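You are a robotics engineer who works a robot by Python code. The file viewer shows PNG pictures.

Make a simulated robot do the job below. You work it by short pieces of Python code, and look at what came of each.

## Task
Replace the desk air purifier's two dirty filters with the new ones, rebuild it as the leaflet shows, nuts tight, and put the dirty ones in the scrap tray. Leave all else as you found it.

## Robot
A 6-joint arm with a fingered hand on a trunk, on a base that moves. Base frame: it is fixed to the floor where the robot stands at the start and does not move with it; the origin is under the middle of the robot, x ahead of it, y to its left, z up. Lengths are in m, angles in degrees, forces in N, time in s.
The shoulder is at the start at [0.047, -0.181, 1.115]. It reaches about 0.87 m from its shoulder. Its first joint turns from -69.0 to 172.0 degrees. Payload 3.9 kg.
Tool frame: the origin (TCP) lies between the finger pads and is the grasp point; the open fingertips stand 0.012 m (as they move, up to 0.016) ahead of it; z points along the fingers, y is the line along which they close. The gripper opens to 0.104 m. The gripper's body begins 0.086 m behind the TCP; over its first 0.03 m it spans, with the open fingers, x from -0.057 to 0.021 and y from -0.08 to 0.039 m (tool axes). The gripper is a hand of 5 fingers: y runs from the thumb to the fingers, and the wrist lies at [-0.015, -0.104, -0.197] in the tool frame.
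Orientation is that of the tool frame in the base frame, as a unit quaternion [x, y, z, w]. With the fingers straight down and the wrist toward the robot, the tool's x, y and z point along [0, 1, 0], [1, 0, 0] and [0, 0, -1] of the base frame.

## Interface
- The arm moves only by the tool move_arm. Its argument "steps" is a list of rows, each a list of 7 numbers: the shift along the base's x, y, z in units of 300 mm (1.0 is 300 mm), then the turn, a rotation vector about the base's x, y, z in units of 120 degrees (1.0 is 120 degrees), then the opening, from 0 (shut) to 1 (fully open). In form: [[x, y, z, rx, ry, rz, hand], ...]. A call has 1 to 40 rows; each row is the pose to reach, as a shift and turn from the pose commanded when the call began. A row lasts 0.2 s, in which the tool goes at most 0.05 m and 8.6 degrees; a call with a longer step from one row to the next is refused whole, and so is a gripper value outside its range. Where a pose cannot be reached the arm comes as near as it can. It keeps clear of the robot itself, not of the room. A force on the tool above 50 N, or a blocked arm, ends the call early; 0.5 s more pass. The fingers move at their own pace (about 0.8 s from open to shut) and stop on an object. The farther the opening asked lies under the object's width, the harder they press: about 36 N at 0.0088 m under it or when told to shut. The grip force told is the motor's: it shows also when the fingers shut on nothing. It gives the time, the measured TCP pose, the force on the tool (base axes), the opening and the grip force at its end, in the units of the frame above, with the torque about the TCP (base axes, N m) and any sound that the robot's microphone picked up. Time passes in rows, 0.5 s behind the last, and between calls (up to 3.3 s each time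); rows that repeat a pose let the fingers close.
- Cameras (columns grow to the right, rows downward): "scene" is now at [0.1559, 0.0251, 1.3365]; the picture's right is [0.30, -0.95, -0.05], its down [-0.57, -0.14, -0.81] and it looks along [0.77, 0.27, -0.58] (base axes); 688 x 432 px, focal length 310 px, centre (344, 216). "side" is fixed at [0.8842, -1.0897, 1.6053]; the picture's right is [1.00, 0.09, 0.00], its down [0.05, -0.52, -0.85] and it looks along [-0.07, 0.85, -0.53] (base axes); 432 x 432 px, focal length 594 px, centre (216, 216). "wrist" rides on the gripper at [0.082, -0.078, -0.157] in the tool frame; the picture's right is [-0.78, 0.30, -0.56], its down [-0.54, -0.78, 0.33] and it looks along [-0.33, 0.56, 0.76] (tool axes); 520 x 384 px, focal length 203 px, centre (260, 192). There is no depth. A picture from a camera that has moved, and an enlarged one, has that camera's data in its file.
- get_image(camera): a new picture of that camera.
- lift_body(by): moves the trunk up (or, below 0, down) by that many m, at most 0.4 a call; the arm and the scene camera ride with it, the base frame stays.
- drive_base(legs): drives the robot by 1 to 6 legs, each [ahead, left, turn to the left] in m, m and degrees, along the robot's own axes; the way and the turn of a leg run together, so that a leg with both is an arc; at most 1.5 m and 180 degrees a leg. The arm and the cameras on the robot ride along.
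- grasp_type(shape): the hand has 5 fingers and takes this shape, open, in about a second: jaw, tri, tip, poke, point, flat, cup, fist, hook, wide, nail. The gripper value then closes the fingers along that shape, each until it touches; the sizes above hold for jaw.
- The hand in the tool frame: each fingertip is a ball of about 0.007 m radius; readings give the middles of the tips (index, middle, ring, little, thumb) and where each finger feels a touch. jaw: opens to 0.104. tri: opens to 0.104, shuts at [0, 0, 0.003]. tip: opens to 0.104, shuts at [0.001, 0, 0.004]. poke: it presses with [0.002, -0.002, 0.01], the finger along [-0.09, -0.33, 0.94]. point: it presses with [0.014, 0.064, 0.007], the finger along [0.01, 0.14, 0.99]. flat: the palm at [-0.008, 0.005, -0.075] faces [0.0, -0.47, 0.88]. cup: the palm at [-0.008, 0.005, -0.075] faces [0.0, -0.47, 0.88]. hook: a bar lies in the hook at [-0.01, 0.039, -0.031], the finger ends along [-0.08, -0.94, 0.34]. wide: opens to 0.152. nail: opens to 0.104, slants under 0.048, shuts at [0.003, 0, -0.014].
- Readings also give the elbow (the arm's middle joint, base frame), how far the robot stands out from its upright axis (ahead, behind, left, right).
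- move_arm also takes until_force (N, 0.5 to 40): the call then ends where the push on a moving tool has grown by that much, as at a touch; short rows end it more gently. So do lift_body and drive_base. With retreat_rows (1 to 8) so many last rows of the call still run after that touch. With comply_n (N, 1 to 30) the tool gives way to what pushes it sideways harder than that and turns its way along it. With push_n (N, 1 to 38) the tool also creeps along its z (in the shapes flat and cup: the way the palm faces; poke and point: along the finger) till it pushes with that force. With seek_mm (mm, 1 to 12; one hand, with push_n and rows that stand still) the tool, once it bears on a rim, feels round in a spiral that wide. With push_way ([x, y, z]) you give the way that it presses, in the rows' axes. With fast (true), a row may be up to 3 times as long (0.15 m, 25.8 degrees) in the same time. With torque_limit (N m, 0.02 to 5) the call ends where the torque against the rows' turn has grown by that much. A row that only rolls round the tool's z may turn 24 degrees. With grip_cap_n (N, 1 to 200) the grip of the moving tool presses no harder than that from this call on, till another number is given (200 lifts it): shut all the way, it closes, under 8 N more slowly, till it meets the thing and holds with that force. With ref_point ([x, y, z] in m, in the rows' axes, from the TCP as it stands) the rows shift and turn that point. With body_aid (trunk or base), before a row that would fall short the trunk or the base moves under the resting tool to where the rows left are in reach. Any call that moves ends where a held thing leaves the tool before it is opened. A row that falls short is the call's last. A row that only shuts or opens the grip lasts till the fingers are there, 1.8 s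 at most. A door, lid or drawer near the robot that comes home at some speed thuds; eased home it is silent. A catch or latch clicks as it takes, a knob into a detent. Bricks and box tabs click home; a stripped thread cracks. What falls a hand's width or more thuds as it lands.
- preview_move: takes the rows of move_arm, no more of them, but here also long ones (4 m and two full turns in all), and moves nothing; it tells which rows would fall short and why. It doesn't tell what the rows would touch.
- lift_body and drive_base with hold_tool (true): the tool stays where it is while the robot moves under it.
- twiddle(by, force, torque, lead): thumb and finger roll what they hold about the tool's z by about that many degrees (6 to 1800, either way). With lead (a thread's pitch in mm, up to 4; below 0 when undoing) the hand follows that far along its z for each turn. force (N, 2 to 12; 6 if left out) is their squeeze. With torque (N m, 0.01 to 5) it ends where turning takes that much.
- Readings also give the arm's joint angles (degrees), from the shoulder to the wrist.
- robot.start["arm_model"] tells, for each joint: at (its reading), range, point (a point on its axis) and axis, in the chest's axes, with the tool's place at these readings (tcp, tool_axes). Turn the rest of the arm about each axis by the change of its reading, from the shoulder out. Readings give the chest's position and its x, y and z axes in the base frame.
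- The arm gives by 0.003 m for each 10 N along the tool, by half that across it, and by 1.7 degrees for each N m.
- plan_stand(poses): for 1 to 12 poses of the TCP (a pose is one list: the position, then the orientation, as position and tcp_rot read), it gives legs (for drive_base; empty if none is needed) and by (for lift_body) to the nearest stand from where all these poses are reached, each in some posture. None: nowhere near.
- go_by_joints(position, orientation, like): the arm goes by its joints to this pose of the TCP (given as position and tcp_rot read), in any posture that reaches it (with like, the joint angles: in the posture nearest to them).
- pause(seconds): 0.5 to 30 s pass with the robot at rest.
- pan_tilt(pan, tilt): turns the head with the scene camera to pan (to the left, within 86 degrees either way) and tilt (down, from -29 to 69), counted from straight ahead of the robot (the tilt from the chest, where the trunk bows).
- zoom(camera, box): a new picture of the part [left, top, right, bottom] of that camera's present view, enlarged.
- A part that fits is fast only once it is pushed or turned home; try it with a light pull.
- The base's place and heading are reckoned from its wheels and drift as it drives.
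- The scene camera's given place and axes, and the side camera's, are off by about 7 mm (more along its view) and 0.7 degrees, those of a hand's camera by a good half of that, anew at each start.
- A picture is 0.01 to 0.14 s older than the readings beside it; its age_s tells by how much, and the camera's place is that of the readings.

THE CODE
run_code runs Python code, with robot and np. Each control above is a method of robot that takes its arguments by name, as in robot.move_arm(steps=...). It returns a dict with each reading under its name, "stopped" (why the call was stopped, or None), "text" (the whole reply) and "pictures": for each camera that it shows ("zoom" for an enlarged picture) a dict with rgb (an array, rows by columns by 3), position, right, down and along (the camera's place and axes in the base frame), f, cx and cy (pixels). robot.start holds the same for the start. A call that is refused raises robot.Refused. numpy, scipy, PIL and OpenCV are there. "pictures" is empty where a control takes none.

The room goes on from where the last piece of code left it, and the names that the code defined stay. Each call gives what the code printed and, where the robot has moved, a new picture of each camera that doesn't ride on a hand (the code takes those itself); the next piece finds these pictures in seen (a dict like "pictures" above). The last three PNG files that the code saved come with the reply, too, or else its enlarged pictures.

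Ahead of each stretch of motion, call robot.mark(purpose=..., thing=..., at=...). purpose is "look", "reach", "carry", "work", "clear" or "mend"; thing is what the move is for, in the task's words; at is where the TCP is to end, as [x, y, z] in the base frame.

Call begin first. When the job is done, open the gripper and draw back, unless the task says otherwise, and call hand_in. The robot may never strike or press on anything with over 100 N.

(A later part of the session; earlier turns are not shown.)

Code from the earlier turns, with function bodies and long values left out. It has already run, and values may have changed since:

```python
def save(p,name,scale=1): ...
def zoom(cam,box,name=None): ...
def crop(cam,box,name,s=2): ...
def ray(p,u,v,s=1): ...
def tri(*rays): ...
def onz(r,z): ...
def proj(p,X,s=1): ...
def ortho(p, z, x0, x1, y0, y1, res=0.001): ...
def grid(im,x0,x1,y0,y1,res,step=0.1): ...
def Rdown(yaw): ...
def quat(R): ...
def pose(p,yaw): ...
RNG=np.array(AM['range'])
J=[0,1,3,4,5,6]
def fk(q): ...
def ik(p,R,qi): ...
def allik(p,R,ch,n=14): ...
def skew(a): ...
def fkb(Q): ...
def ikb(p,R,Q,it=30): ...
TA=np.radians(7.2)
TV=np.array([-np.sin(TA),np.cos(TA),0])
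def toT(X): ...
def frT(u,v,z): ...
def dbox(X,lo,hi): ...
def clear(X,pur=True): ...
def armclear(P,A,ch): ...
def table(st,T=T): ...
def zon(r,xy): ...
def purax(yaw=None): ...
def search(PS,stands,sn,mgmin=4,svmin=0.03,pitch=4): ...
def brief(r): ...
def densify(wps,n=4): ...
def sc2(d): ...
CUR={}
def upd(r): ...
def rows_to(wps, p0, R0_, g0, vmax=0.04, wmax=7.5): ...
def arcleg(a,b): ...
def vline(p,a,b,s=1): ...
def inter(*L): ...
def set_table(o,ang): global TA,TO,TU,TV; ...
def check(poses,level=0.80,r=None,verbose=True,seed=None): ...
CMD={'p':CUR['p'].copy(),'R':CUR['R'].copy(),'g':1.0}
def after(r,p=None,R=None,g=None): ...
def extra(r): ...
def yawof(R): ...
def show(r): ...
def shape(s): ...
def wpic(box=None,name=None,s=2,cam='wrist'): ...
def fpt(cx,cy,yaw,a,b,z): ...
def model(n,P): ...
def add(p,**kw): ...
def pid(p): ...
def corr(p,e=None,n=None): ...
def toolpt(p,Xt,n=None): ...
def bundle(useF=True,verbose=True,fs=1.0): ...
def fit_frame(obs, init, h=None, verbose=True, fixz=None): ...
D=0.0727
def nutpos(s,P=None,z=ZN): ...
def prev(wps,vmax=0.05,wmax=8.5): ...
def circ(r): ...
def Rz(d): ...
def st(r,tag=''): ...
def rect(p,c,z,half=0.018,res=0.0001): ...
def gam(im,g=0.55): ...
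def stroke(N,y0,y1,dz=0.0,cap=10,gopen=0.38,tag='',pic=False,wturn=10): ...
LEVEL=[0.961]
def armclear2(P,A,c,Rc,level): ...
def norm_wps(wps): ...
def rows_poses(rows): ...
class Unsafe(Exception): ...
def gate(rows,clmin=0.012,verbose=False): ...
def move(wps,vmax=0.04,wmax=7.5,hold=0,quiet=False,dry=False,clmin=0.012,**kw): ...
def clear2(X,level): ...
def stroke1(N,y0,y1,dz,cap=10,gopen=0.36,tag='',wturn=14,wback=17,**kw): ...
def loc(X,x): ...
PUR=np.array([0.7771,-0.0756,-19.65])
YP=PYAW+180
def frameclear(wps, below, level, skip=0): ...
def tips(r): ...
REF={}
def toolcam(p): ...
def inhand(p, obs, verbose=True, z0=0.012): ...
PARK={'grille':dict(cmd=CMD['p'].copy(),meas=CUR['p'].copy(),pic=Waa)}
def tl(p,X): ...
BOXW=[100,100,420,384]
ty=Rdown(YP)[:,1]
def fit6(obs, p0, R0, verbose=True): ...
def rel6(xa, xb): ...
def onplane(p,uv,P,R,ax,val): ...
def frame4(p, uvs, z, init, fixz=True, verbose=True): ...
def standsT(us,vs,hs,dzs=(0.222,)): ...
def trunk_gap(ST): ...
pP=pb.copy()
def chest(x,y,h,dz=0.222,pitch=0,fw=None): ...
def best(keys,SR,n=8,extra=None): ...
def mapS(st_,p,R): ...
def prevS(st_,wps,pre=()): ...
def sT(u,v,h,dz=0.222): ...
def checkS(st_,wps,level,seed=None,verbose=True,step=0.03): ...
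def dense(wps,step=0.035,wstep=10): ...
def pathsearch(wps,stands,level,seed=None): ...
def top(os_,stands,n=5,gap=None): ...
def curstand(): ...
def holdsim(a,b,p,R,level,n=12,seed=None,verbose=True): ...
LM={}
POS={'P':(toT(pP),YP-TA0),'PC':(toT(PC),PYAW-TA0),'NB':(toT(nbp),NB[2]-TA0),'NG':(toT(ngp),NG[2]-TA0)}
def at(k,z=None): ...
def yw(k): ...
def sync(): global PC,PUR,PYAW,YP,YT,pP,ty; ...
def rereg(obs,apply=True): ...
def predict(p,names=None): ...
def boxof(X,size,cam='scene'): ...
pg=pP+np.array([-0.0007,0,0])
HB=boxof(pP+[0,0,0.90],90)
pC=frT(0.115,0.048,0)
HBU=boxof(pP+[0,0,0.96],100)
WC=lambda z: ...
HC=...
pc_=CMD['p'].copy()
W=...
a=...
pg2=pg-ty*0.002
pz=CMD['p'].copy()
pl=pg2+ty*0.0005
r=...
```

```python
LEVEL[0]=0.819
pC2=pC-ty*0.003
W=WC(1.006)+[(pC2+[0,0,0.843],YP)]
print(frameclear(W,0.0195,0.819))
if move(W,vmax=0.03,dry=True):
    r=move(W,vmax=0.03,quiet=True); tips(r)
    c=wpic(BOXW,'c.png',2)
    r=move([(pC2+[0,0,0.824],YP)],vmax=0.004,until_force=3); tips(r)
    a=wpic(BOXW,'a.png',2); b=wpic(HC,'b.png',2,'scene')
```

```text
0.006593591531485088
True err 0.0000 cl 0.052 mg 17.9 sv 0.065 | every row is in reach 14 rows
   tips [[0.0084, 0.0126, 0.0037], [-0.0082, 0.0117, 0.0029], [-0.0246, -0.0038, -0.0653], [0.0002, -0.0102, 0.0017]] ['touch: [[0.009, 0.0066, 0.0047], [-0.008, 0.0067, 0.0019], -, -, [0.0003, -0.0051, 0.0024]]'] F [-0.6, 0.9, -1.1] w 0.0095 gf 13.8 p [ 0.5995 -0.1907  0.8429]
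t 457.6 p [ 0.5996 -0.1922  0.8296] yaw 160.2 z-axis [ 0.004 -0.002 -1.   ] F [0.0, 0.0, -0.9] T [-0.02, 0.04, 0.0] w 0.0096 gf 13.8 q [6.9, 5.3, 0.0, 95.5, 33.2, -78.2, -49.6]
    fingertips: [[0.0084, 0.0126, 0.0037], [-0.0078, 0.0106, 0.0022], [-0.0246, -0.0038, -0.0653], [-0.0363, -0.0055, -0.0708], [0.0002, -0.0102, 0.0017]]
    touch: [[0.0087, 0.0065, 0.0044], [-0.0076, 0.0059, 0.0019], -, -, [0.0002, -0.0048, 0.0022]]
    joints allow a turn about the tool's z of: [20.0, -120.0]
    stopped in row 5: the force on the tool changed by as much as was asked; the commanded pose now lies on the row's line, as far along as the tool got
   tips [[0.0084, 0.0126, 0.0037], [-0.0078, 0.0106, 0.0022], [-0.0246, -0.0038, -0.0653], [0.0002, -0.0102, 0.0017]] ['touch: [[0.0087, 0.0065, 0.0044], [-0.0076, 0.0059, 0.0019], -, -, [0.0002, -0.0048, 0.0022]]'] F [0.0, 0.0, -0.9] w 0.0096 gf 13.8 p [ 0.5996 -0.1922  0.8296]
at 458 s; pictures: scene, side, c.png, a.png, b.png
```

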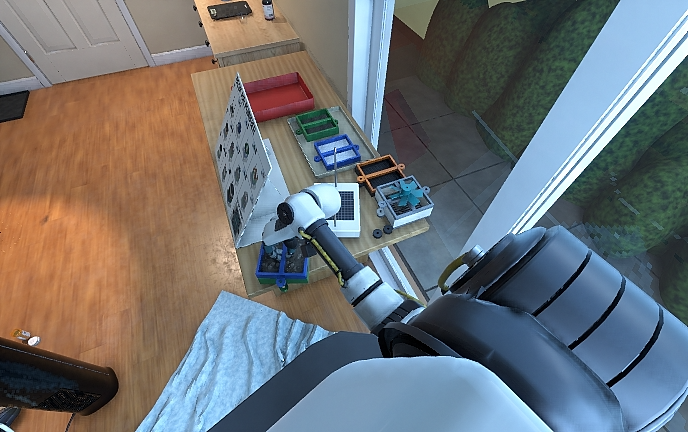

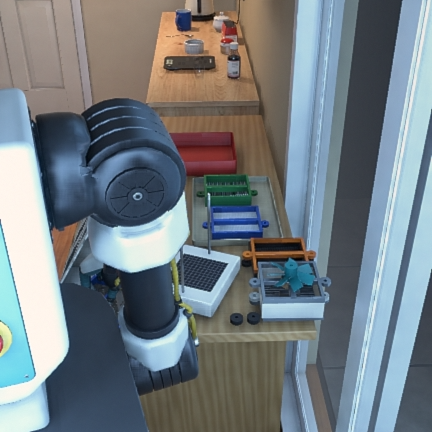

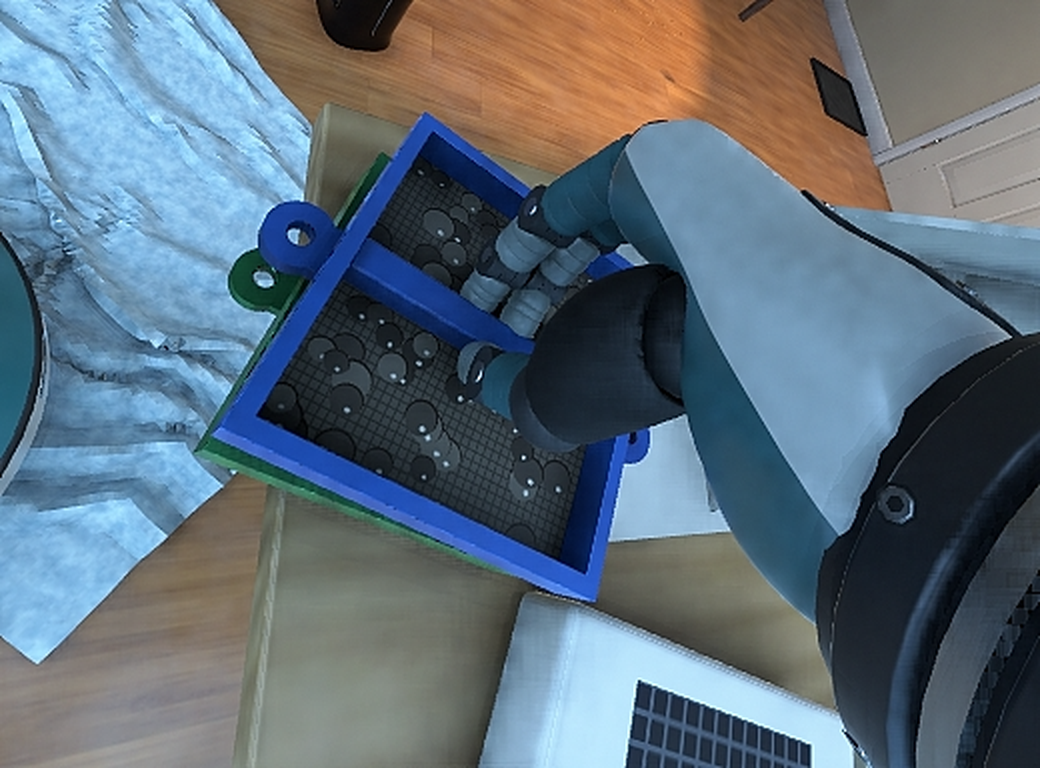

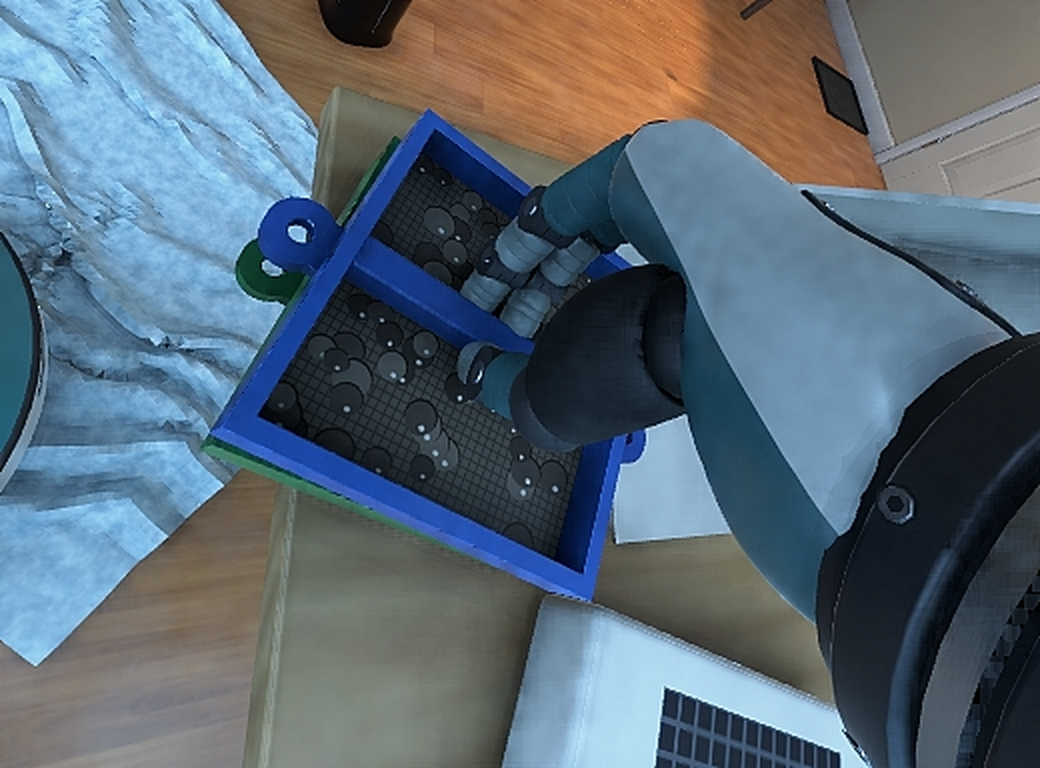

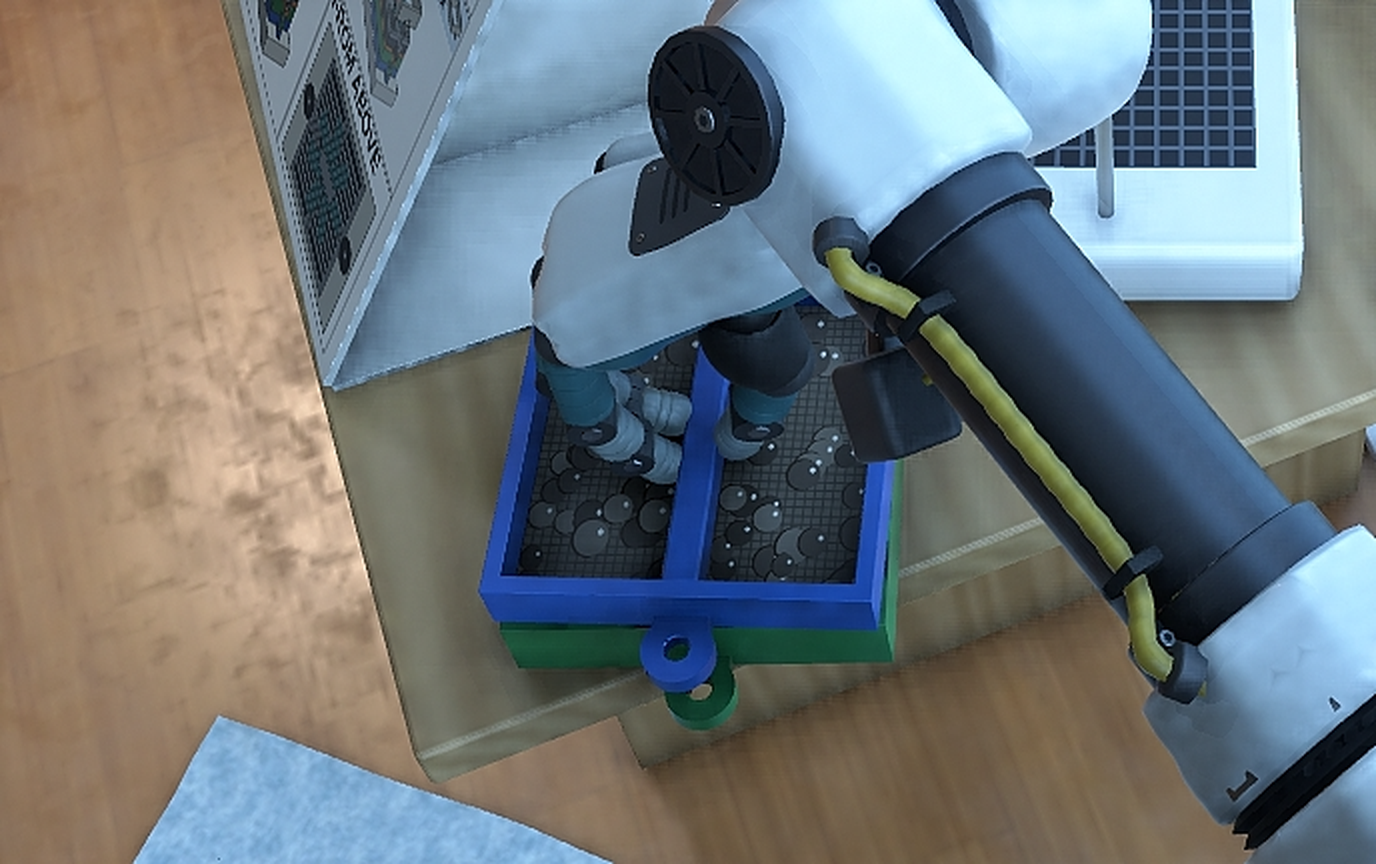

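```python
POS['dblue']=(toT(CUR['p']),yawof(CUR['R'])-np.degrees(TA)); PARK['dblue']=dict(pic=a,meas=CUR['p'].copy())
TP_=np.array([[0.165,y] for y in np.linspace(-0.08,0.08,9)]+[[0.145,0.105],[0.145,-0.105],[0.12,0.13],[0.12,-0.13]]+[[x,s*0.13] for x in np.linspace(-0.12,0.09,8) for s in (-1,1)])
DIRTY=[True]
def dstack(X):
    Rr=Rdown(yw('dgreen')); Y=(X-at('dgreen',0))@Rr*np.array([1,1,-1])
    return np.minimum(dbox(Y,[-.066,-.066,0.7],[.066,.066,0.833]),dbox(Y,[-.087,-.015,0.7],[.087,.015,0.82]))
def trunk_gap(ST):
    A_=np.array(ST); t=np.radians(A_[:,2])[:,None]
    X=np.stack([A_[:,:1]+TP_[:,0]*np.cos(t)-TP_[:,1]*np.sin(t),A_[:,1:2]+TP_[:,0]*np.sin(t)+TP_[:,1]*np.cos(t),np.full((len(A_),len(TP_)),0.78)],-1)
    d=dbox(toT(X),[0,0,0.7],[0.55,1.1,0.8])
    if DIRTY[0]: d=np.minimum(d,dstack(X))
    return d.min(1)
nbp=at('NB',0); ngp=at('NG',0); ynb=yw('NB'); yng=yw('NG')
SS3=standsT(np.arange(-0.16,0.141,0.02),np.arange(-0.28,-0.139,0.01),np.arange(75,116,5),(0.222,))
g_=trunk_gap(SS3); SS3=[s for s,g in zip(SS3,g_) if g>0.025]; print(len(SS3))
WNB=[(nbp+[0,0,0.803],ynb),(nbp+[0,0,0.86],ynb),(frT(0.405,0.36,0.96),ynb+5),(frT(0.39,0.30,1.003),110),(frT(0.34,0.20,1.005),140),(pP+[0,0,1.005],YP),(pP+[0,0,0.836],YP)]
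O1=pathsearch(WNB,SS3,0.82); top([O1],SS3,8)
SS4=standsT(np.arange(0.04,0.261,0.02),np.arange(-0.34,-0.179,0.01),np.arange(115,161,5),(0.222,0.19,0.16,0.13))
g_=trunk_gap(SS4); SS4=[s for s,g in zip(SS4,g_) if g>0.03]; print(len(SS4))
WNG=[(ngp+[0,0,0.811],yng),(ngp+[0,0,0.87],yng),(frT(0.40,0.47,0.93),yng),(frT(0.40,0.40,0.98),yng+5)]
O2=pathsearch(WNG,SS4,0.841); top([O2],SS4,6)
for dz in (0.222,0.19):
    m=np.array(SS4)[:,3]==dz; o=dict(O2); o['score']=np.where(m,O2['score'],-1); print(dz); top([o],SS4,4)
```

```text
1204
  u 0.06 v -0.23 h 90 dz 0.22 score 0.54 (cl 0.018 mg 14 sv 0.033 sc 18) [  3.  17.   0. 100.  51. -87. -64.]
  u 0.04 v -0.24 h 95 dz 0.22 score 0.51 (cl 0.019 mg 21 sv 0.030 sc 24) [ -0.  27.   0. 100.  60. -80. -61.]
  u 0.08 v -0.25 h 95 dz 0.22 score 0.50 (cl 0.015 mg 20 sv 0.037 sc 20) [  2.  19.   0. 101.  52. -83. -60.]
  u 0.08 v -0.23 h 90 dz 0.22 score 0.47 (cl 0.014 mg 11 sv 0.044 sc 16) [  3.  13.   0. 101.  48. -88. -64.]
  u 0.06 v -0.24 h 95 dz 0.22 score 0.47 (cl 0.014 mg 20 sv 0.043 sc 22) [ -0.  23.   0. 101.  56. -81. -60.]
  u 0.10 v -0.24 h 90 dz 0.22 score 0.44 (cl 0.015 mg 6 sv 0.036 sc 14) [  5.   9.   0. 100.  44. -89. -64.]
  u 0.10 v -0.26 h 95 dz 0.22 score 0.44 (cl 0.015 mg 14 sv 0.026 sc 18) [  4.  15.   0.  99.  48. -85. -60.]
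  u 0.12 v -0.28 h 100 dz 0.22 score 0.40 (cl 0.012 mg 19 sv 0.027 sc 20) [  2.  17.   0. 100.  49. -81. -56.]
5380
  u 0.26 v -0.23 h 115 dz 0.16 score 0.66 (cl 0.021 mg 23 sv 0.039 sc 22) [ 22.  22.   0. 106.  11. -92.  19.]
  u 0.24 v -0.23 h 115 dz 0.16 score 0.59 (cl 0.018 mg 24 sv 0.040 sc 24) [ 20.  26.   0. 106.  16. -90.  21.]
  u 0.26 v -0.22 h 115 dz 0.16 score 0.46 (cl 0.014 mg 22 sv 0.056 sc 22) [ 20.  22.   0. 108.  11. -92.  20.]
  u 0.26 v -0.25 h 115 dz 0.13 score 0.39 (cl 0.012 mg 20 sv 0.039 sc 23) [ 27.  22.   0. 104.  13. -95.  18.]
  u 0.22 v -0.23 h 115 dz 0.16 score 0.36 (cl 0.011 mg 26 sv 0.040 sc 26) [ 18.  31.   0. 107.  20. -88.  22.]
  u 0.24 v -0.22 h 115 dz 0.16 score 0.34 (cl 0.010 mg 24 sv 0.056 sc 24) [ 18.  27.   0. 109.  16. -91.  22.]
0.222
0.19
  u 0.26 v -0.23 h 120 dz 0.19 score -0.48 (cl -0.014 mg 17 sv 0.016 sc 26) [ 14.  30.   0. 106.  16. -85.  27.]
  u 0.26 v -0.22 h 120 dz 0.19 score -0.69 (cl -0.021 mg 29 sv 0.042 sc 27) [ 12.  31.   0. 108.  16. -85.  28.]
  u 0.24 v -0.23 h 120 dz 0.19 score -0.76 (cl -0.023 mg 18 sv 0.018 sc 28) [ 11.  35.   0. 107.  20. -83.  29.]
at 458 s; pictures: none, as the robot has not moved
```

```python
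def arcmid(A_,B_,s):
    # stands along true arcs from A_ to B_ (arrays n x 4)
    th=np.radians(B_[:,2]-A_[:,2]); th=np.where(np.abs(th)<1e-6,1e-6,th); d=B_[:,:2]-A_[:,:2]
    k=np.sin(th*s/2)/np.sin(th/2); ang=th*(s-1)/2
    xy=A_[:,:2]+k[:,None]*np.stack([d[:,0]*np.cos(ang)-d[:,1]*np.sin(ang),d[:,0]*np.sin(ang)+d[:,1]*np.cos(ang)],1)
    return np.c_[xy,A_[:,2:]+(B_[:,2:]-A_[:,2:])*s]
def chestv(S_):
    t=np.radians(S_[:,2]); n=len(S_); Rz=np.zeros((n,3,3)); Rz[:,0,0]=Rz[:,1,1]=np.cos(t); Rz[:,1,0]=np.sin(t); Rz[:,0,1]=-np.sin(t); Rz[:,2,2]=1
    off=np.c_[0.011-0.039*(S_[:,3]/0.222)**2,np.full(n,-0.006),np.zeros(n)]
    return np.c_[S_[:,:2],1.121+S_[:,3]]+np.einsum('nij,nj->ni',Rz,off),Rz
def runseq(seq,level,Q):
    # seq: list of (stands n x 4, p, R)
    n=len(Q); o=dict(err=np.zeros(n),cl=np.full(n,9.),mg=np.full(n,99.),sv=np.full(n,9.),sc=np.full(n,99.),gap=np.full(n,9.))
    for i,(S_,p,Rt) in enumerate(seq):
        c,Rc=chestv(S_); Rt=Rdown(Rt) if np.isscalar(Rt) else Rt
        Q,err,P,A,sv=ikb(np.einsum('nji,nj->ni',Rc,p-c),Rc.transpose(0,2,1)@Rt,Q,it=30 if i==0 else 11)
        if i==0: err=np.where(Q[:,5]<0,err,1)
        cl,el,w5=armclear2(P,A,c,Rc,level); mg=np.minimum(Q-RNG[:,0],RNG[:,1]-Q)[:,J].min(1); sc=Q[:,1]-np.clip(-Q[:,0]*1.2-1,-10,6)
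        o['err']=np.maximum(o['err'],err)
        for k,v in (('cl',cl),('mg',mg),('sv',sv),('sc',sc),('gap',trunk_gap(S_))): o[k]=np.minimum(o[k],v)
    o['Q']=Q; o['score']=np.where(o['err']<1e-3,np.min([o['cl']/0.03,o['mg']/15,o['sv']/0.05,o['sc']/6,o['gap']/0.03],0),-1)
    return o
S2=sT(0.05,-0.235,93); S1T=sT(0.065,-0.334,96.5)
SS4=standsT(np.arange(0.10,0.231,0.02),np.arange(-0.30,-0.199,0.01),np.arange(110,151,5),(0.222,0.19,0.16,0.13))
g_=trunk_gap(SS4); SS4=[s for s,g in zip(SS4,g_) if g>0.03]; A4=np.array(SS4)
o=runseq([(A4,p,R) for p,R in dense([(ngp+[0,0,0.811],yng),(ngp+[0,0,0.86],yng)])],0.841,np.tile(np.array([12,44,0,55,28,-46,25.]),(len(A4),1)))
for dz in (0.222,0.19,0.16,0.13):
    oo=dict(o); oo['score']=np.where(A4[:,3]==dz,o['score'],-1); print(dz); top([oo],SS4,3)
keep=o['score']>0.5; SS5=[s for s,k in zip(SS4,keep) if k]; A5=np.array(SS5); Q5=o['Q'][keep]; print(len(SS5))
for M,my in [(frT(0.40,0.40,0.90),94),(frT(0.40,0.44,0.90),94),(frT(0.36,0.40,0.92),94),(frT(0.34,0.38,1.0),94),(frT(0.34,0.38,1.0),115),(frT(0.34,0.42,0.95),110)]:
    Atop=A5.copy(); Atop[:,3]=0.222; B_=np.tile(np.array(S2),(len(A5),1))
    seq=[(A5,p,R) for p,R in dense([(ngp+[0,0,0.811],yng),(ngp+[0,0,0.86],yng),(M,my)],0.05)]
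    mid=arcmid(A5,np.c_[B_[:,:3],A5[:,3]],1.0)
    seq+=[(arcmid(A5,mid,s),M,my) for s in np.linspace(0,1,6)[1:]]+[(B_,M,my)]
    oo=runseq(seq,0.841,Q5); print(toT(M).round(2),my); top([oo],SS5,2)
```

```text
0.222
  u 0.22 v -0.24 h 145 dz 0.22 score 0.86 (cl 0.045 mg 41 sv 0.043 sc 53) [  1.  52.   0.  59.  32. -41.  40.]
  u 0.22 v -0.24 h 150 dz 0.22 score 0.86 (cl 0.028 mg 46 sv 0.043 sc 48) [-14.  59.   0.  63.  36. -35.  52.]
  u 0.20 v -0.24 h 150 dz 0.22 score 0.78 (cl 0.041 mg 44 sv 0.039 sc 49) [-17.  60.   0.  62.  39. -32.  51.]
0.19
  u 0.22 v -0.24 h 135 dz 0.19 score 1.09 (cl 0.036 mg 44 sv 0.056 sc 47) [ 18.  42.   0.  60.  24. -51.  28.]
  u 0.20 v -0.24 h 140 dz 0.19 score 1.04 (cl 0.047 mg 49 sv 0.054 sc 55) [  4.  52.   0.  64.  33. -46.  36.]
  u 0.22 v -0.25 h 140 dz 0.19 score 1.03 (cl 0.045 mg 45 sv 0.052 sc 53) [ 10.  49.   0.  60.  30. -48.  33.]
0.16
  u 0.20 v -0.25 h 140 dz 0.16 score 1.16 (cl 0.035 mg 55 sv 0.058 sc 59) [  1.  57.   0.  68.  37. -48.  38.]
  u 0.22 v -0.26 h 140 dz 0.16 score 1.15 (cl 0.042 mg 51 sv 0.057 sc 56) [  8.  53.   0.  65.  33. -51.  34.]
  u 0.22 v -0.25 h 135 dz 0.16 score 1.11 (cl 0.033 mg 51 sv 0.063 sc 50) [ 17.  46.   0.  64.  26. -55.  29.]
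0.13
  u 0.22 v -0.25 h 135 dz 0.13 score 1.20 (cl 0.036 mg 56 sv 0.071 sc 54) [ 13.  50.   0.  71.  30. -58.  32.]
  u 0.18 v -0.25 h 135 dz 0.13 score 1.19 (cl 0.036 mg 58 sv 0.062 sc 58) [  9.  55.   0.  70.  36. -54.  31.]
  u 0.20 v -0.25 h 135 dz 0.13 score 1.16 (cl 0.039 mg 58 sv 0.066 sc 56) [ 11.  52.   0.  70.  33. -56.  32.]
238
[0.4 0.4 0.9] 94
  u 0.22 v -0.23 h 115 dz 0.16 score 0.54 (cl 0.016 mg 29 sv 0.039 sc 22) [ 40.  12.   0.  53.  16. -57. -10.]
  u 0.20 v -0.23 h 115 dz 0.16 score 0.52 (cl 0.015 mg 29 sv 0.037 sc 22) [ 40.  12.   0.  53.  16. -57. -10.]
[0.4  0.44 0.9 ] 94
  u 0.20 v -0.23 h 115 dz 0.16 score 0.27 (cl 0.015 mg 18 sv 0.013 sc 20) [ 58.  11.   0.  21.  16. -43. -17.]
  u 0.22 v -0.23 h 115 dz 0.16 score 0.27 (cl 0.016 mg 18 sv 0.013 sc 20) [ 58.  11.   0.  21.  16. -43. -17.]
[0.36 0.4  0.92] 94
  u 0.22 v -0.23 h 115 dz 0.16 score 0.09 (cl 0.003 mg 29 sv 0.039 sc 18) [ 38.   9.   0.  61.  11. -62.  -6.]
  u 0.22 v -0.26 h 125 dz 0.16 score 0.09 (cl 0.003 mg 26 sv 0.030 sc 18) [ 38.   9.   0.  61.  11. -62.  -6.]
[0.34 0.38 1.  ] 94
  u 0.22 v -0.26 h 125 dz 0.16 score 0.11 (cl 0.003 mg 22 sv 0.030 sc 17) [ 36.   8.   0.  79.   9. -78.  -2.]
  u 0.20 v -0.23 h 115 dz 0.16 score 0.07 (cl 0.002 mg 17 sv 0.037 sc 17) [ 36.   8.   0.  79.   9. -78.  -2.]
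[0.34 0.38 1.  ] 115
  u 0.22 v -0.23 h 115 dz 0.16 score 0.54 (cl 0.016 mg 21 sv 0.039 sc 22) [ 39.  13.   0.  76.  26. -81. -23.]
  u 0.20 v -0.23 h 115 dz 0.16 score 0.52 (cl 0.015 mg 23 sv 0.037 sc 22) [ 39.  13.   0.  76.  26. -81. -23.]
[0.34 0.42 0.95] 110
  u 0.22 v -0.26 h 125 dz 0.16 score 0.33 (cl 0.010 mg 26 sv 0.030 sc 19) [ 45.   9.   0.  55.  21. -66. -24.]
  u 0.22 v -0.23 h 115 dz 0.16 score 0.32 (cl 0.010 mg 29 sv 0.039 sc 19) [ 45.   9.   0.  55.  21. -66. -24.]
at 458 s; pictures: none, as the robot has not moved
```

```python
SS5=standsT(np.arange(0.14,0.231,0.02),np.arange(-0.27,-0.199,0.01),np.arange(125,156,5),(0.222,))
g_=trunk_gap(SS5); SS5=[s for s,g in zip(SS5,g_) if g>0.028]; A5=np.array(SS5); n5=len(A5); print(n5)
Qs=np.tile(np.array([12,44,0,55,28,-46,25.]),(n5,1)); RES=[]
for dest,dn in ((S2,'S2'),(S1T,'S1')):
  RES=[]
  for eps in (0.0,0.04,0.08):
    for zM in (0.87,0.92,0.97):
      for de in (0.0,0.06,0.12,0.18,0.22):
        if 0.538-eps-de<0.30 or 0.538-eps-de>(0.45 if dn=='S2' else 0.38): continue
        M3=frT(0.395,0.538-eps,zM); M=frT(0.395,0.538-eps-de,zM); Ab=A5.copy(); Ab[:,:2]-=TV[:2]*de; B_=np.tile(np.array(dest),(n5,1))
        seq=[(A5,p,R) for p,R in dense([(ngp+[0,0,0.811],yng),(ngp+[0,0,0.86],yng),(M3,yng)],0.06)]
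        if de>0: seq+=[(A5+(Ab-A5)*s,M3+(M-M3)*s,yng) for s in (0.5,1.0)]
        seq+=[(arcmid(Ab,B_,s),M,yng) for s in np.linspace(0,1,7)[1:]]
        oo=runseq(seq,0.841,Qs); i=np.argmax(oo['score']); RES.append((oo['score'][i],eps,zM,de,oo))
  RES.sort(key=lambda x:-x[0]); print(dn)
  for sc_,eps,zM,de,oo in RES[:6]: print(eps,zM,de,end=''); top([oo],SS5,1)
  for sc_,eps,zM,de,oo in [x for x in RES if x[3]<=0.06][:3]: print(' short',eps,zM,de,end=''); top([oo],SS5,1); print()
```

```text
128
S2
0.0 0.87 0.18  u 0.22 v -0.24 h 145 dz 0.22 score 0.86 (cl 0.027 mg 36 sv 0.043 sc 23) [ 29.  13.   0.  64.  16. -57.  -7.]
0.0 0.87 0.12  u 0.22 v -0.24 h 145 dz 0.22 score 0.80 (cl 0.037 mg 31 sv 0.040 sc 20) [ 48.  11.   0.  34.  16. -46. -13.]
0.0 0.87 0.22  u 0.20 v -0.24 h 145 dz 0.22 score 0.78 (cl 0.031 mg 37 sv 0.039 sc 24) [ 21.  15.   0.  77.  17. -61.  -5.]
0.0 0.92 0.12  u 0.22 v -0.24 h 140 dz 0.22 score 0.73 (cl 0.027 mg 33 sv 0.037 sc 21) [ 44.  12.   0.  49.  14. -57. -10.]
0.0 0.92 0.18  u 0.22 v -0.24 h 140 dz 0.22 score 0.73 (cl 0.022 mg 33 sv 0.037 sc 24) [ 30.  14.   0.  73.  16. -66.  -5.]
0.0 0.92 0.22  u 0.20 v -0.24 h 140 dz 0.22 score 0.60 (cl 0.018 mg 32 sv 0.032 sc 26) [ 21.  17.   0.  85.  18. -69.  -2.]
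 short 0.04 0.92 0.06  u 0.22 v -0.24 h 135 dz 0.22 score 0.25 (cl 0.007 mg 20 sv 0.015 sc 20) [ 52.  11.   0.  36.  14. -51. -12.]

 short 0.08 0.87 0.06  u 0.14 v -0.24 h 145 dz 0.22 score 0.22 (cl 0.025 mg 11 sv 0.011 sc 21) [ 40.  11.   0.  47.  15. -51. -11.]

 short 0.04 0.97 0.06  u 0.22 v -0.23 h 130 dz 0.22 score 0.03 (cl 0.011 mg 12 sv 0.001 sc 21) [ 50.  11.   0.  48.  13. -62.  -9.]

S1
0.0 0.87 0.22  u 0.20 v -0.24 h 145 dz 0.22 score 0.78 (cl 0.031 mg 36 sv 0.039 sc 23) [ 41.  13.   0.  45.  15. -50.  -8.]
0.0 0.92 0.18  u 0.22 v -0.24 h 140 dz 0.22 score 0.73 (cl 0.022 mg 30 sv 0.037 sc 22) [ 53.  13.   0.  32.  14. -49. -10.]
0.0 0.92 0.22  u 0.20 v -0.24 h 140 dz 0.22 score 0.60 (cl 0.018 mg 32 sv 0.032 sc 24) [ 39.  14.   0.  57.  15. -60.  -6.]
0.04 0.87 0.18  u 0.18 v -0.25 h 150 dz 0.22 score 0.56 (cl 0.022 mg 26 sv 0.028 sc 23) [ 41.  13.   0.  45.  15. -50.  -8.]
0.0 0.97 0.18  u 0.22 v -0.25 h 140 dz 0.22 score 0.32 (cl 0.011 mg 22 sv 0.016 sc 23) [ 51.  13.   0.  45.  13. -60.  -7.]
0.0 0.97 0.22  u 0.22 v -0.24 h 135 dz 0.22 score 0.30 (cl 0.018 mg 20 sv 0.015 sc 25) [ 40.  15.   0.  65.  15. -68.  -4.]
at 458 s; pictures: none, as the robot has not moved
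```

```python
def one(seq,level,q):
    o=runseq([(np.array([s],float),p,R) for s,p,R in seq],level,np.array([q],float)); print({k:round(float(o[k][0]),3) for k in ('err','cl','mg','sv','sc','gap')},o['Q'][0].round(0)); return o['Q'][0]
def holdseq(a_,b_,p,R,n=8): return [(arcmid(np.array([a_],float),np.array([b_],float),s)[0],p,R) for s in np.linspace(0,1,n+1)]
def armseq(s,wps): return [(s,p,R) for p,R in dense(wps,0.025)]
Snow=curstand(); S2=sT(0.05,-0.237,93)
M0=frT(0.375,0.235,0.997); y0_=118
q=one(holdseq(Snow,S2,M0,y0_),0.82,[30,30,0,80,40,-80,-20])
for u_,v_,h_ in [(0.05,-0.237,93),(0.06,-0.235,91),(0.045,-0.235,93),(0.04,-0.235,94),(0.055,-0.24,94)]:
    print(u_,v_,h_,end=' '); one(armseq(sT(u_,v_,h_),[(M0,y0_),(frT(0.405,0.36,0.94),ynb+3),(nbp+[0,0,0.86],ynb),(nbp+[0,0,0.80],ynb)]),0.82,q)
c1,R1=chest(*S2); Q,err,P,A,sv=ikb((R1.T@(nbp+[0,0,0.802]-c1))[None],(R1.T@Rdown(ynb))[None],np.array([[40,15,0,35,20,-45,-15.]]))
Pw=P[0]@R1.T+c1; Aw=A[0]@R1.T; print(Q.round(0)); print(toT(Pw).round(3)); print('w5',toT(Pw[4]+Aw[4]*0.205).round(3),'rod',toT(fpt(*PUR,0,D,0.976)).round(3))
```

```text
{'err': 0.0, 'cl': 0.076, 'mg': 32.931, 'sv': 0.084, 'sc': 42.775, 'gap': 0.035} [ 11.  33.   0. 111.  45. -82. -11.]
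0.05 -0.237 93 {'err': 0.0, 'cl': 0.019, 'mg': 24.291, 'sv': 0.024, 'sc': 21.521, 'gap': 0.035} [ 44.  12.   0.  26.  21. -36. -20.]
0.06 -0.235 91 {'err': 0.0, 'cl': 0.02, 'mg': 22.099, 'sv': 0.021, 'sc': 18.754, 'gap': 0.034} [ 46.   9.   0.  24.  19. -35. -19.]
0.045 -0.235 93 {'err': 0.0, 'cl': 0.019, 'mg': 24.772, 'sv': 0.025, 'sc': 22.035, 'gap': 0.034} [ 44.  12.   0.  27.  22. -36. -20.]
0.04 -0.235 94 {'err': 0.0, 'cl': 0.018, 'mg': 26.718, 'sv': 0.028, 'sc': 23.469, 'gap': 0.032} [ 43.  13.   0.  29.  23. -37. -20.]
0.055 -0.24 94 {'err': 0.0, 'cl': 0.017, 'mg': 26.582, 'sv': 0.029, 'sc': 21.956, 'gap': 0.037} [ 43.  12.   0.  29.  20. -36. -18.]
[[ 43.  12.   0.  29.  21. -37. -19.]]
[[ 0.164 -0.228  1.343]
 [ 0.233 -0.228  1.343]
 [ 0.254 -0.162  1.273]
 [ 0.303  0.015  1.128]
 [ 0.323  0.097  1.072]
 [ 0.42   0.275  0.999]
 [ 0.42   0.308  0.955]]
w5 [0.361 0.289 1.011] rod [0.332 0.216 0.976]
at 458 s; pictures: none, as the robot has not moved
```

```python
pc_=CMD['p'].copy()
robot.mark(purpose='clear',thing='dirty blue filter',at=[float(v) for v in pc_+[0,0,0.05]])
r=move([(pc_,CMD['R'],0.28)],quiet=True); tips(r)
robot.mark(purpose='reach',thing='new blue filter',at=[nbp[0],nbp[1],0.802])
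W=[(pc_+[0,0,0.035],YP),(frT(0.14,0.045,0.94),YP),(frT(0.21,0.075,1.0),YP),(frT(0.30,0.16,1.0),142),(M0,y0_)]
r=move(W,vmax=0.04)
S2=sT(0.052,-0.236,93.5); leg=arcleg(curstand(),S2); print(leg)
r=robot.drive_base(legs=[leg],hold_tool=True); after(r); show(r); print(r['robot x, y, heading'],S2)
L1=wpic(boxof(frT(0.28,0.2,0.83),200),'a.png',2,'scene'); predict(L1); a=wpic(BOXW,'b.png',2)
```

```text
tips [[0.0074, 0.0222, 0.0038], [-0.0081, 0.0207, 0.0029], [-0.0254, -0.008, -0.0582], [-0.0001, -0.0219, 0.0028]] [] F [0.03, 0.29, -0.16] w 0.0302 gf 0.1 p [ 0.5991 -0.1922  0.8292]
t 462.3 p [0.8446 0.0128 0.9965] yaw 118.0 z-axis [ 0.003 -0.003 -1.   ] F [0.5, 0.9, 0.1] T [-0.01, 0.0, -0.02] w 0.0303 gf 0.1 q [30.1, 37.4, 0.0, 76.3, 44.1, -73.5, -16.8]
    fingertips: [[0.0074, 0.0222, 0.0038], [-0.0081, 0.0207, 0.0029], [-0.0243, -0.0066, -0.0553], [-0.0356, -0.0084, -0.0612], [-0.0001, -0.0219, 0.0028]]
    joints allow a turn about the tool's z of: [130.0, -40.0]
[0.19464640511365164, -0.008739164943011654, -16.299999999999997]
t 466.7 p [0.8382 0.0183 0.9957] yaw 118.5 z-axis [ 0.002  0.    -1.   ] F [0.0, 0.4, -0.3] T [-0.01, 0.0, 0.01] w 0.0303 gf 0.1 q [10.3, 33.7, 0.0, 111.9, 44.6, -81.7, -9.8]
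    fingertips: [[0.0074, 0.0222, 0.0038], [-0.0081, 0.0207, 0.0029], [-0.0243, -0.0066, -0.0553], [-0.0356, -0.0084, -0.0612], [-0.0001, -0.0219, 0.0028]]
[0.5471, -0.4774, 94.1] (np.float64(0.5502572409327189), np.float64(-0.4778468715896408), 93.5, 0.222)
{'foot_near': (636, 630), 'foot_far': (337, 196), 'nut1': (1000, 565), 'nut2': (1040, 530), 'mount_fl': (938, 344), 'mount_nl': (1071, 475), 'orange_fl': (803, 244), 'orange_fr': (942, 163), 'ng_fl': (445, 57), 'ng_nl': (531, 151), 'leaf_top': (471, 447), 'rod_near': (793, 455), 'foot_front': (336, 830), 'g_fl': (643, 375), 'g_nl': (687, 560), 'g_nr': (902, 504), 'g_fr': (842, 329)}
at 467 s; pictures: scene, side, a.png, b.png
```

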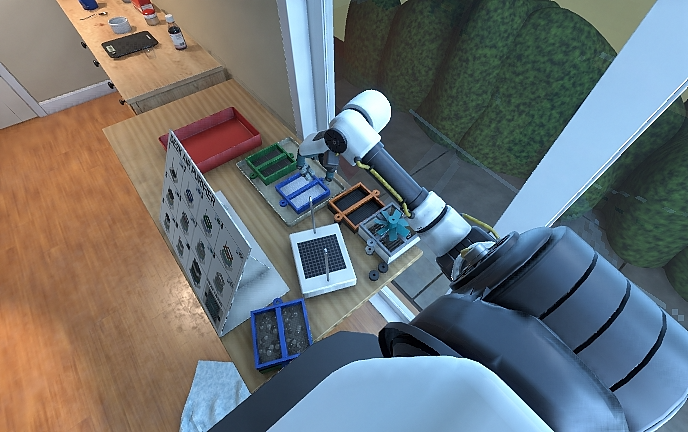

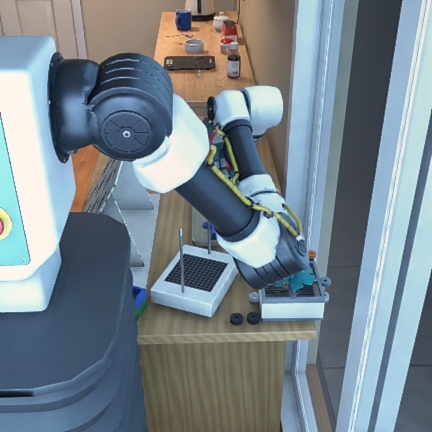

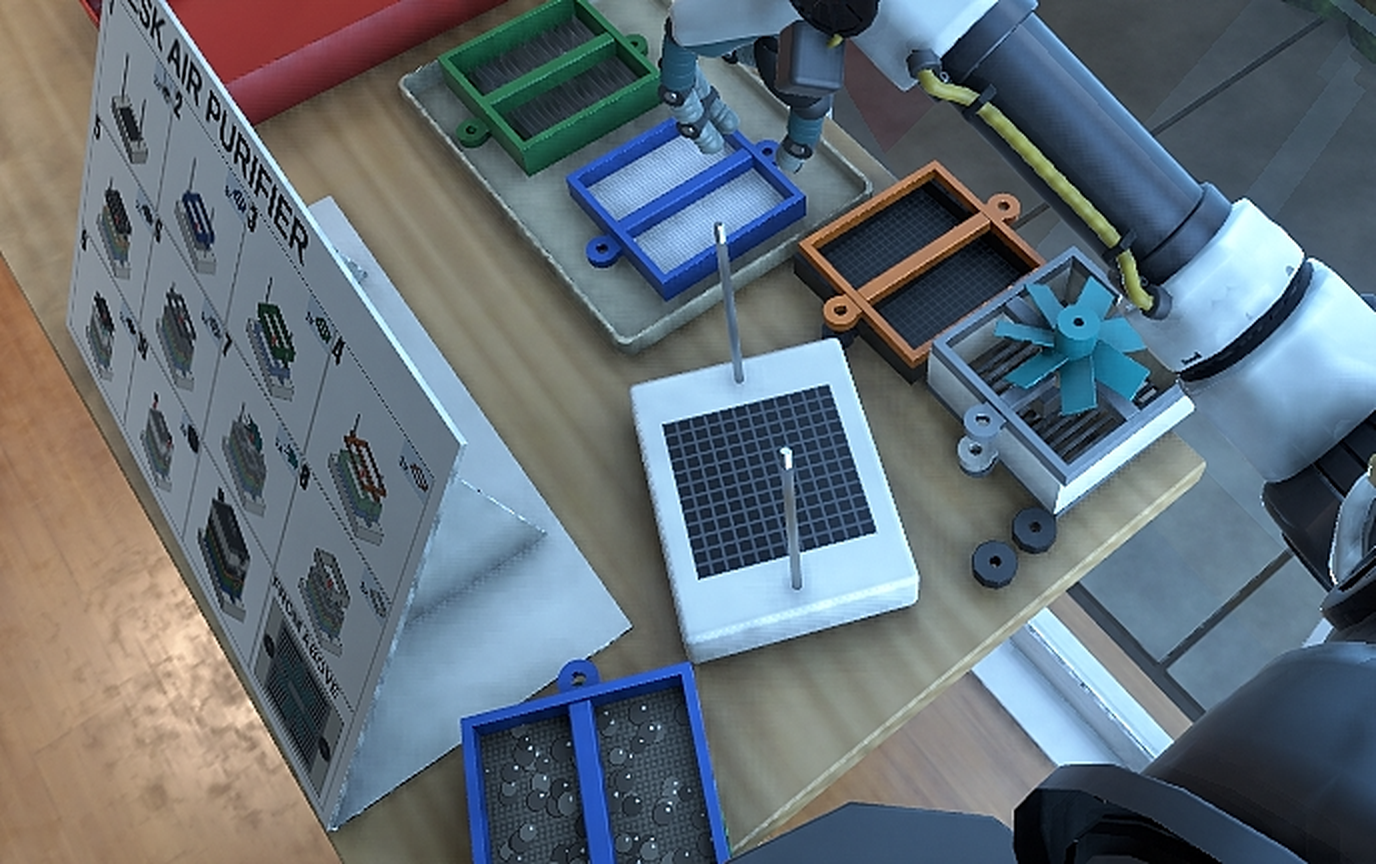

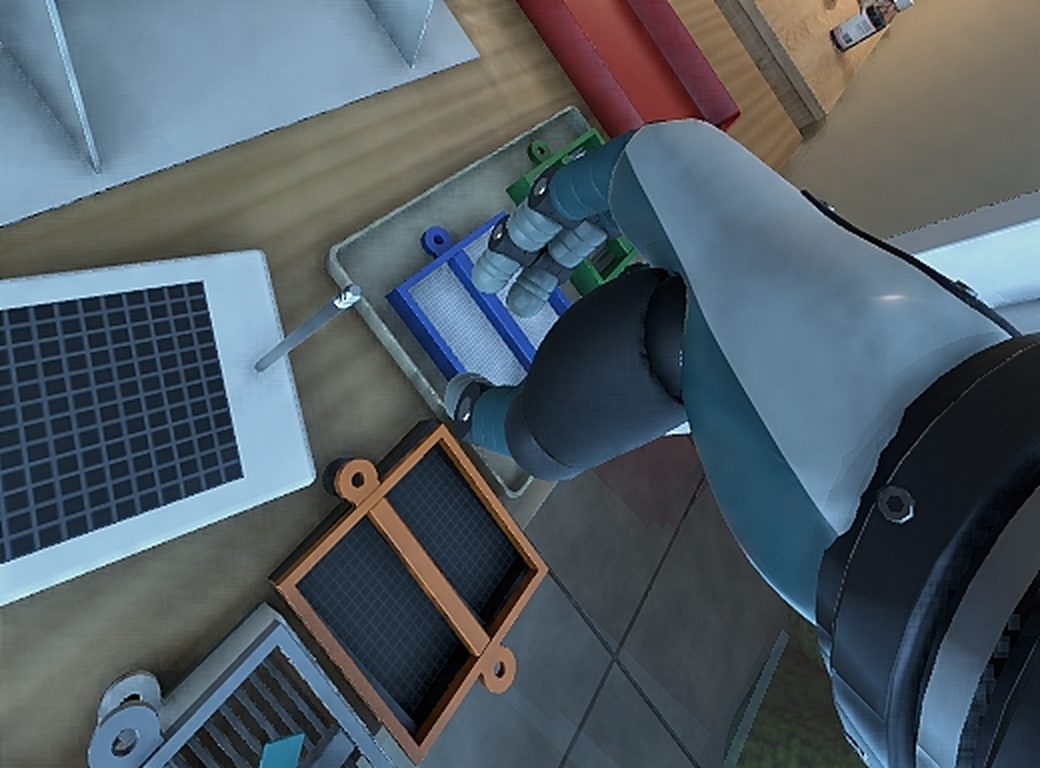

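```python
for k in ('g_fl','g_nl','g_nr','g_fr'): LM.pop(k)
rereg([(L1,'foot_near',(631,629)),(L1,'foot_far',(330,196)),(L1,'nut1',(995,561)),(L1,'nut2',(1035,527)),(L1,'mount_fl',(932,342)),(L1,'mount_nl',(1066,471)),(L1,'orange_fl',(798,242)),(L1,'orange_fr',(936,160)),
 (L1,'ng_fl',(439,57)),(L1,'ng_nl',(525,150)),(L1,'leaf_top',(465,444)),(L1,'rod_near',(787,452)),(L1,'foot_front',(331,829))])
nbp=at('NB',0); ngp=at('NG',0); ynb=yw('NB'); yng=yw('NG')
print(toT(np.r_[curstand()[:2],0]),curstand()[2]-np.degrees(TA))
nb2=frame4(L1,[(567,177),(666,282),(805,198),None],0.8035,[nbp[0],nbp[1],ynb],True); print(nbp,ynb)
g1=wpic(boxof(nbp+[0,0,0.8],80),'a.png',2,'scene'); g3=wpic(boxof(pP+[0,0,0.89],100),'b.png',2,'scene')
```

```text
table [ 0.4832 -0.2433  3.7235] turn 0.27 res mm {'foot_near': (0.2, -0.6), 'foot_far': (1.1, -0.0), 'nut1': (-0.1, 0.3), 'nut2': (-0.0, -0.0), 'mount_fl': (-0.1, -0.5), 'mount_nl': (-0.7, 0.2), 'orange_fl': (-0.3, 0.1), 'orange_fr': (0.1, 0.6), 'ng_fl': (-0.5, 0.3), 'ng_nl': (0.0, 0.1), 'leaf_top': (-0.1, 0.2), 'rod_near': (-0.1, 0.2), 'foot_front': (0.7, -0.2)}
purifier moved by [-0.0017  0.0035  0.    ]
[ 0.0486 -0.2378  0.    ] 90.376491780755
[ 0.8631  0.1632 93.7224  0.8035] table [0.4055 0.381 ] res [ 0.3  0.3 -1.8  1.4  1.6 -1.9]
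[0.8621 0.1612 0.    ] 94.16567052551457
at 467 s; pictures: a.png, b.png
```

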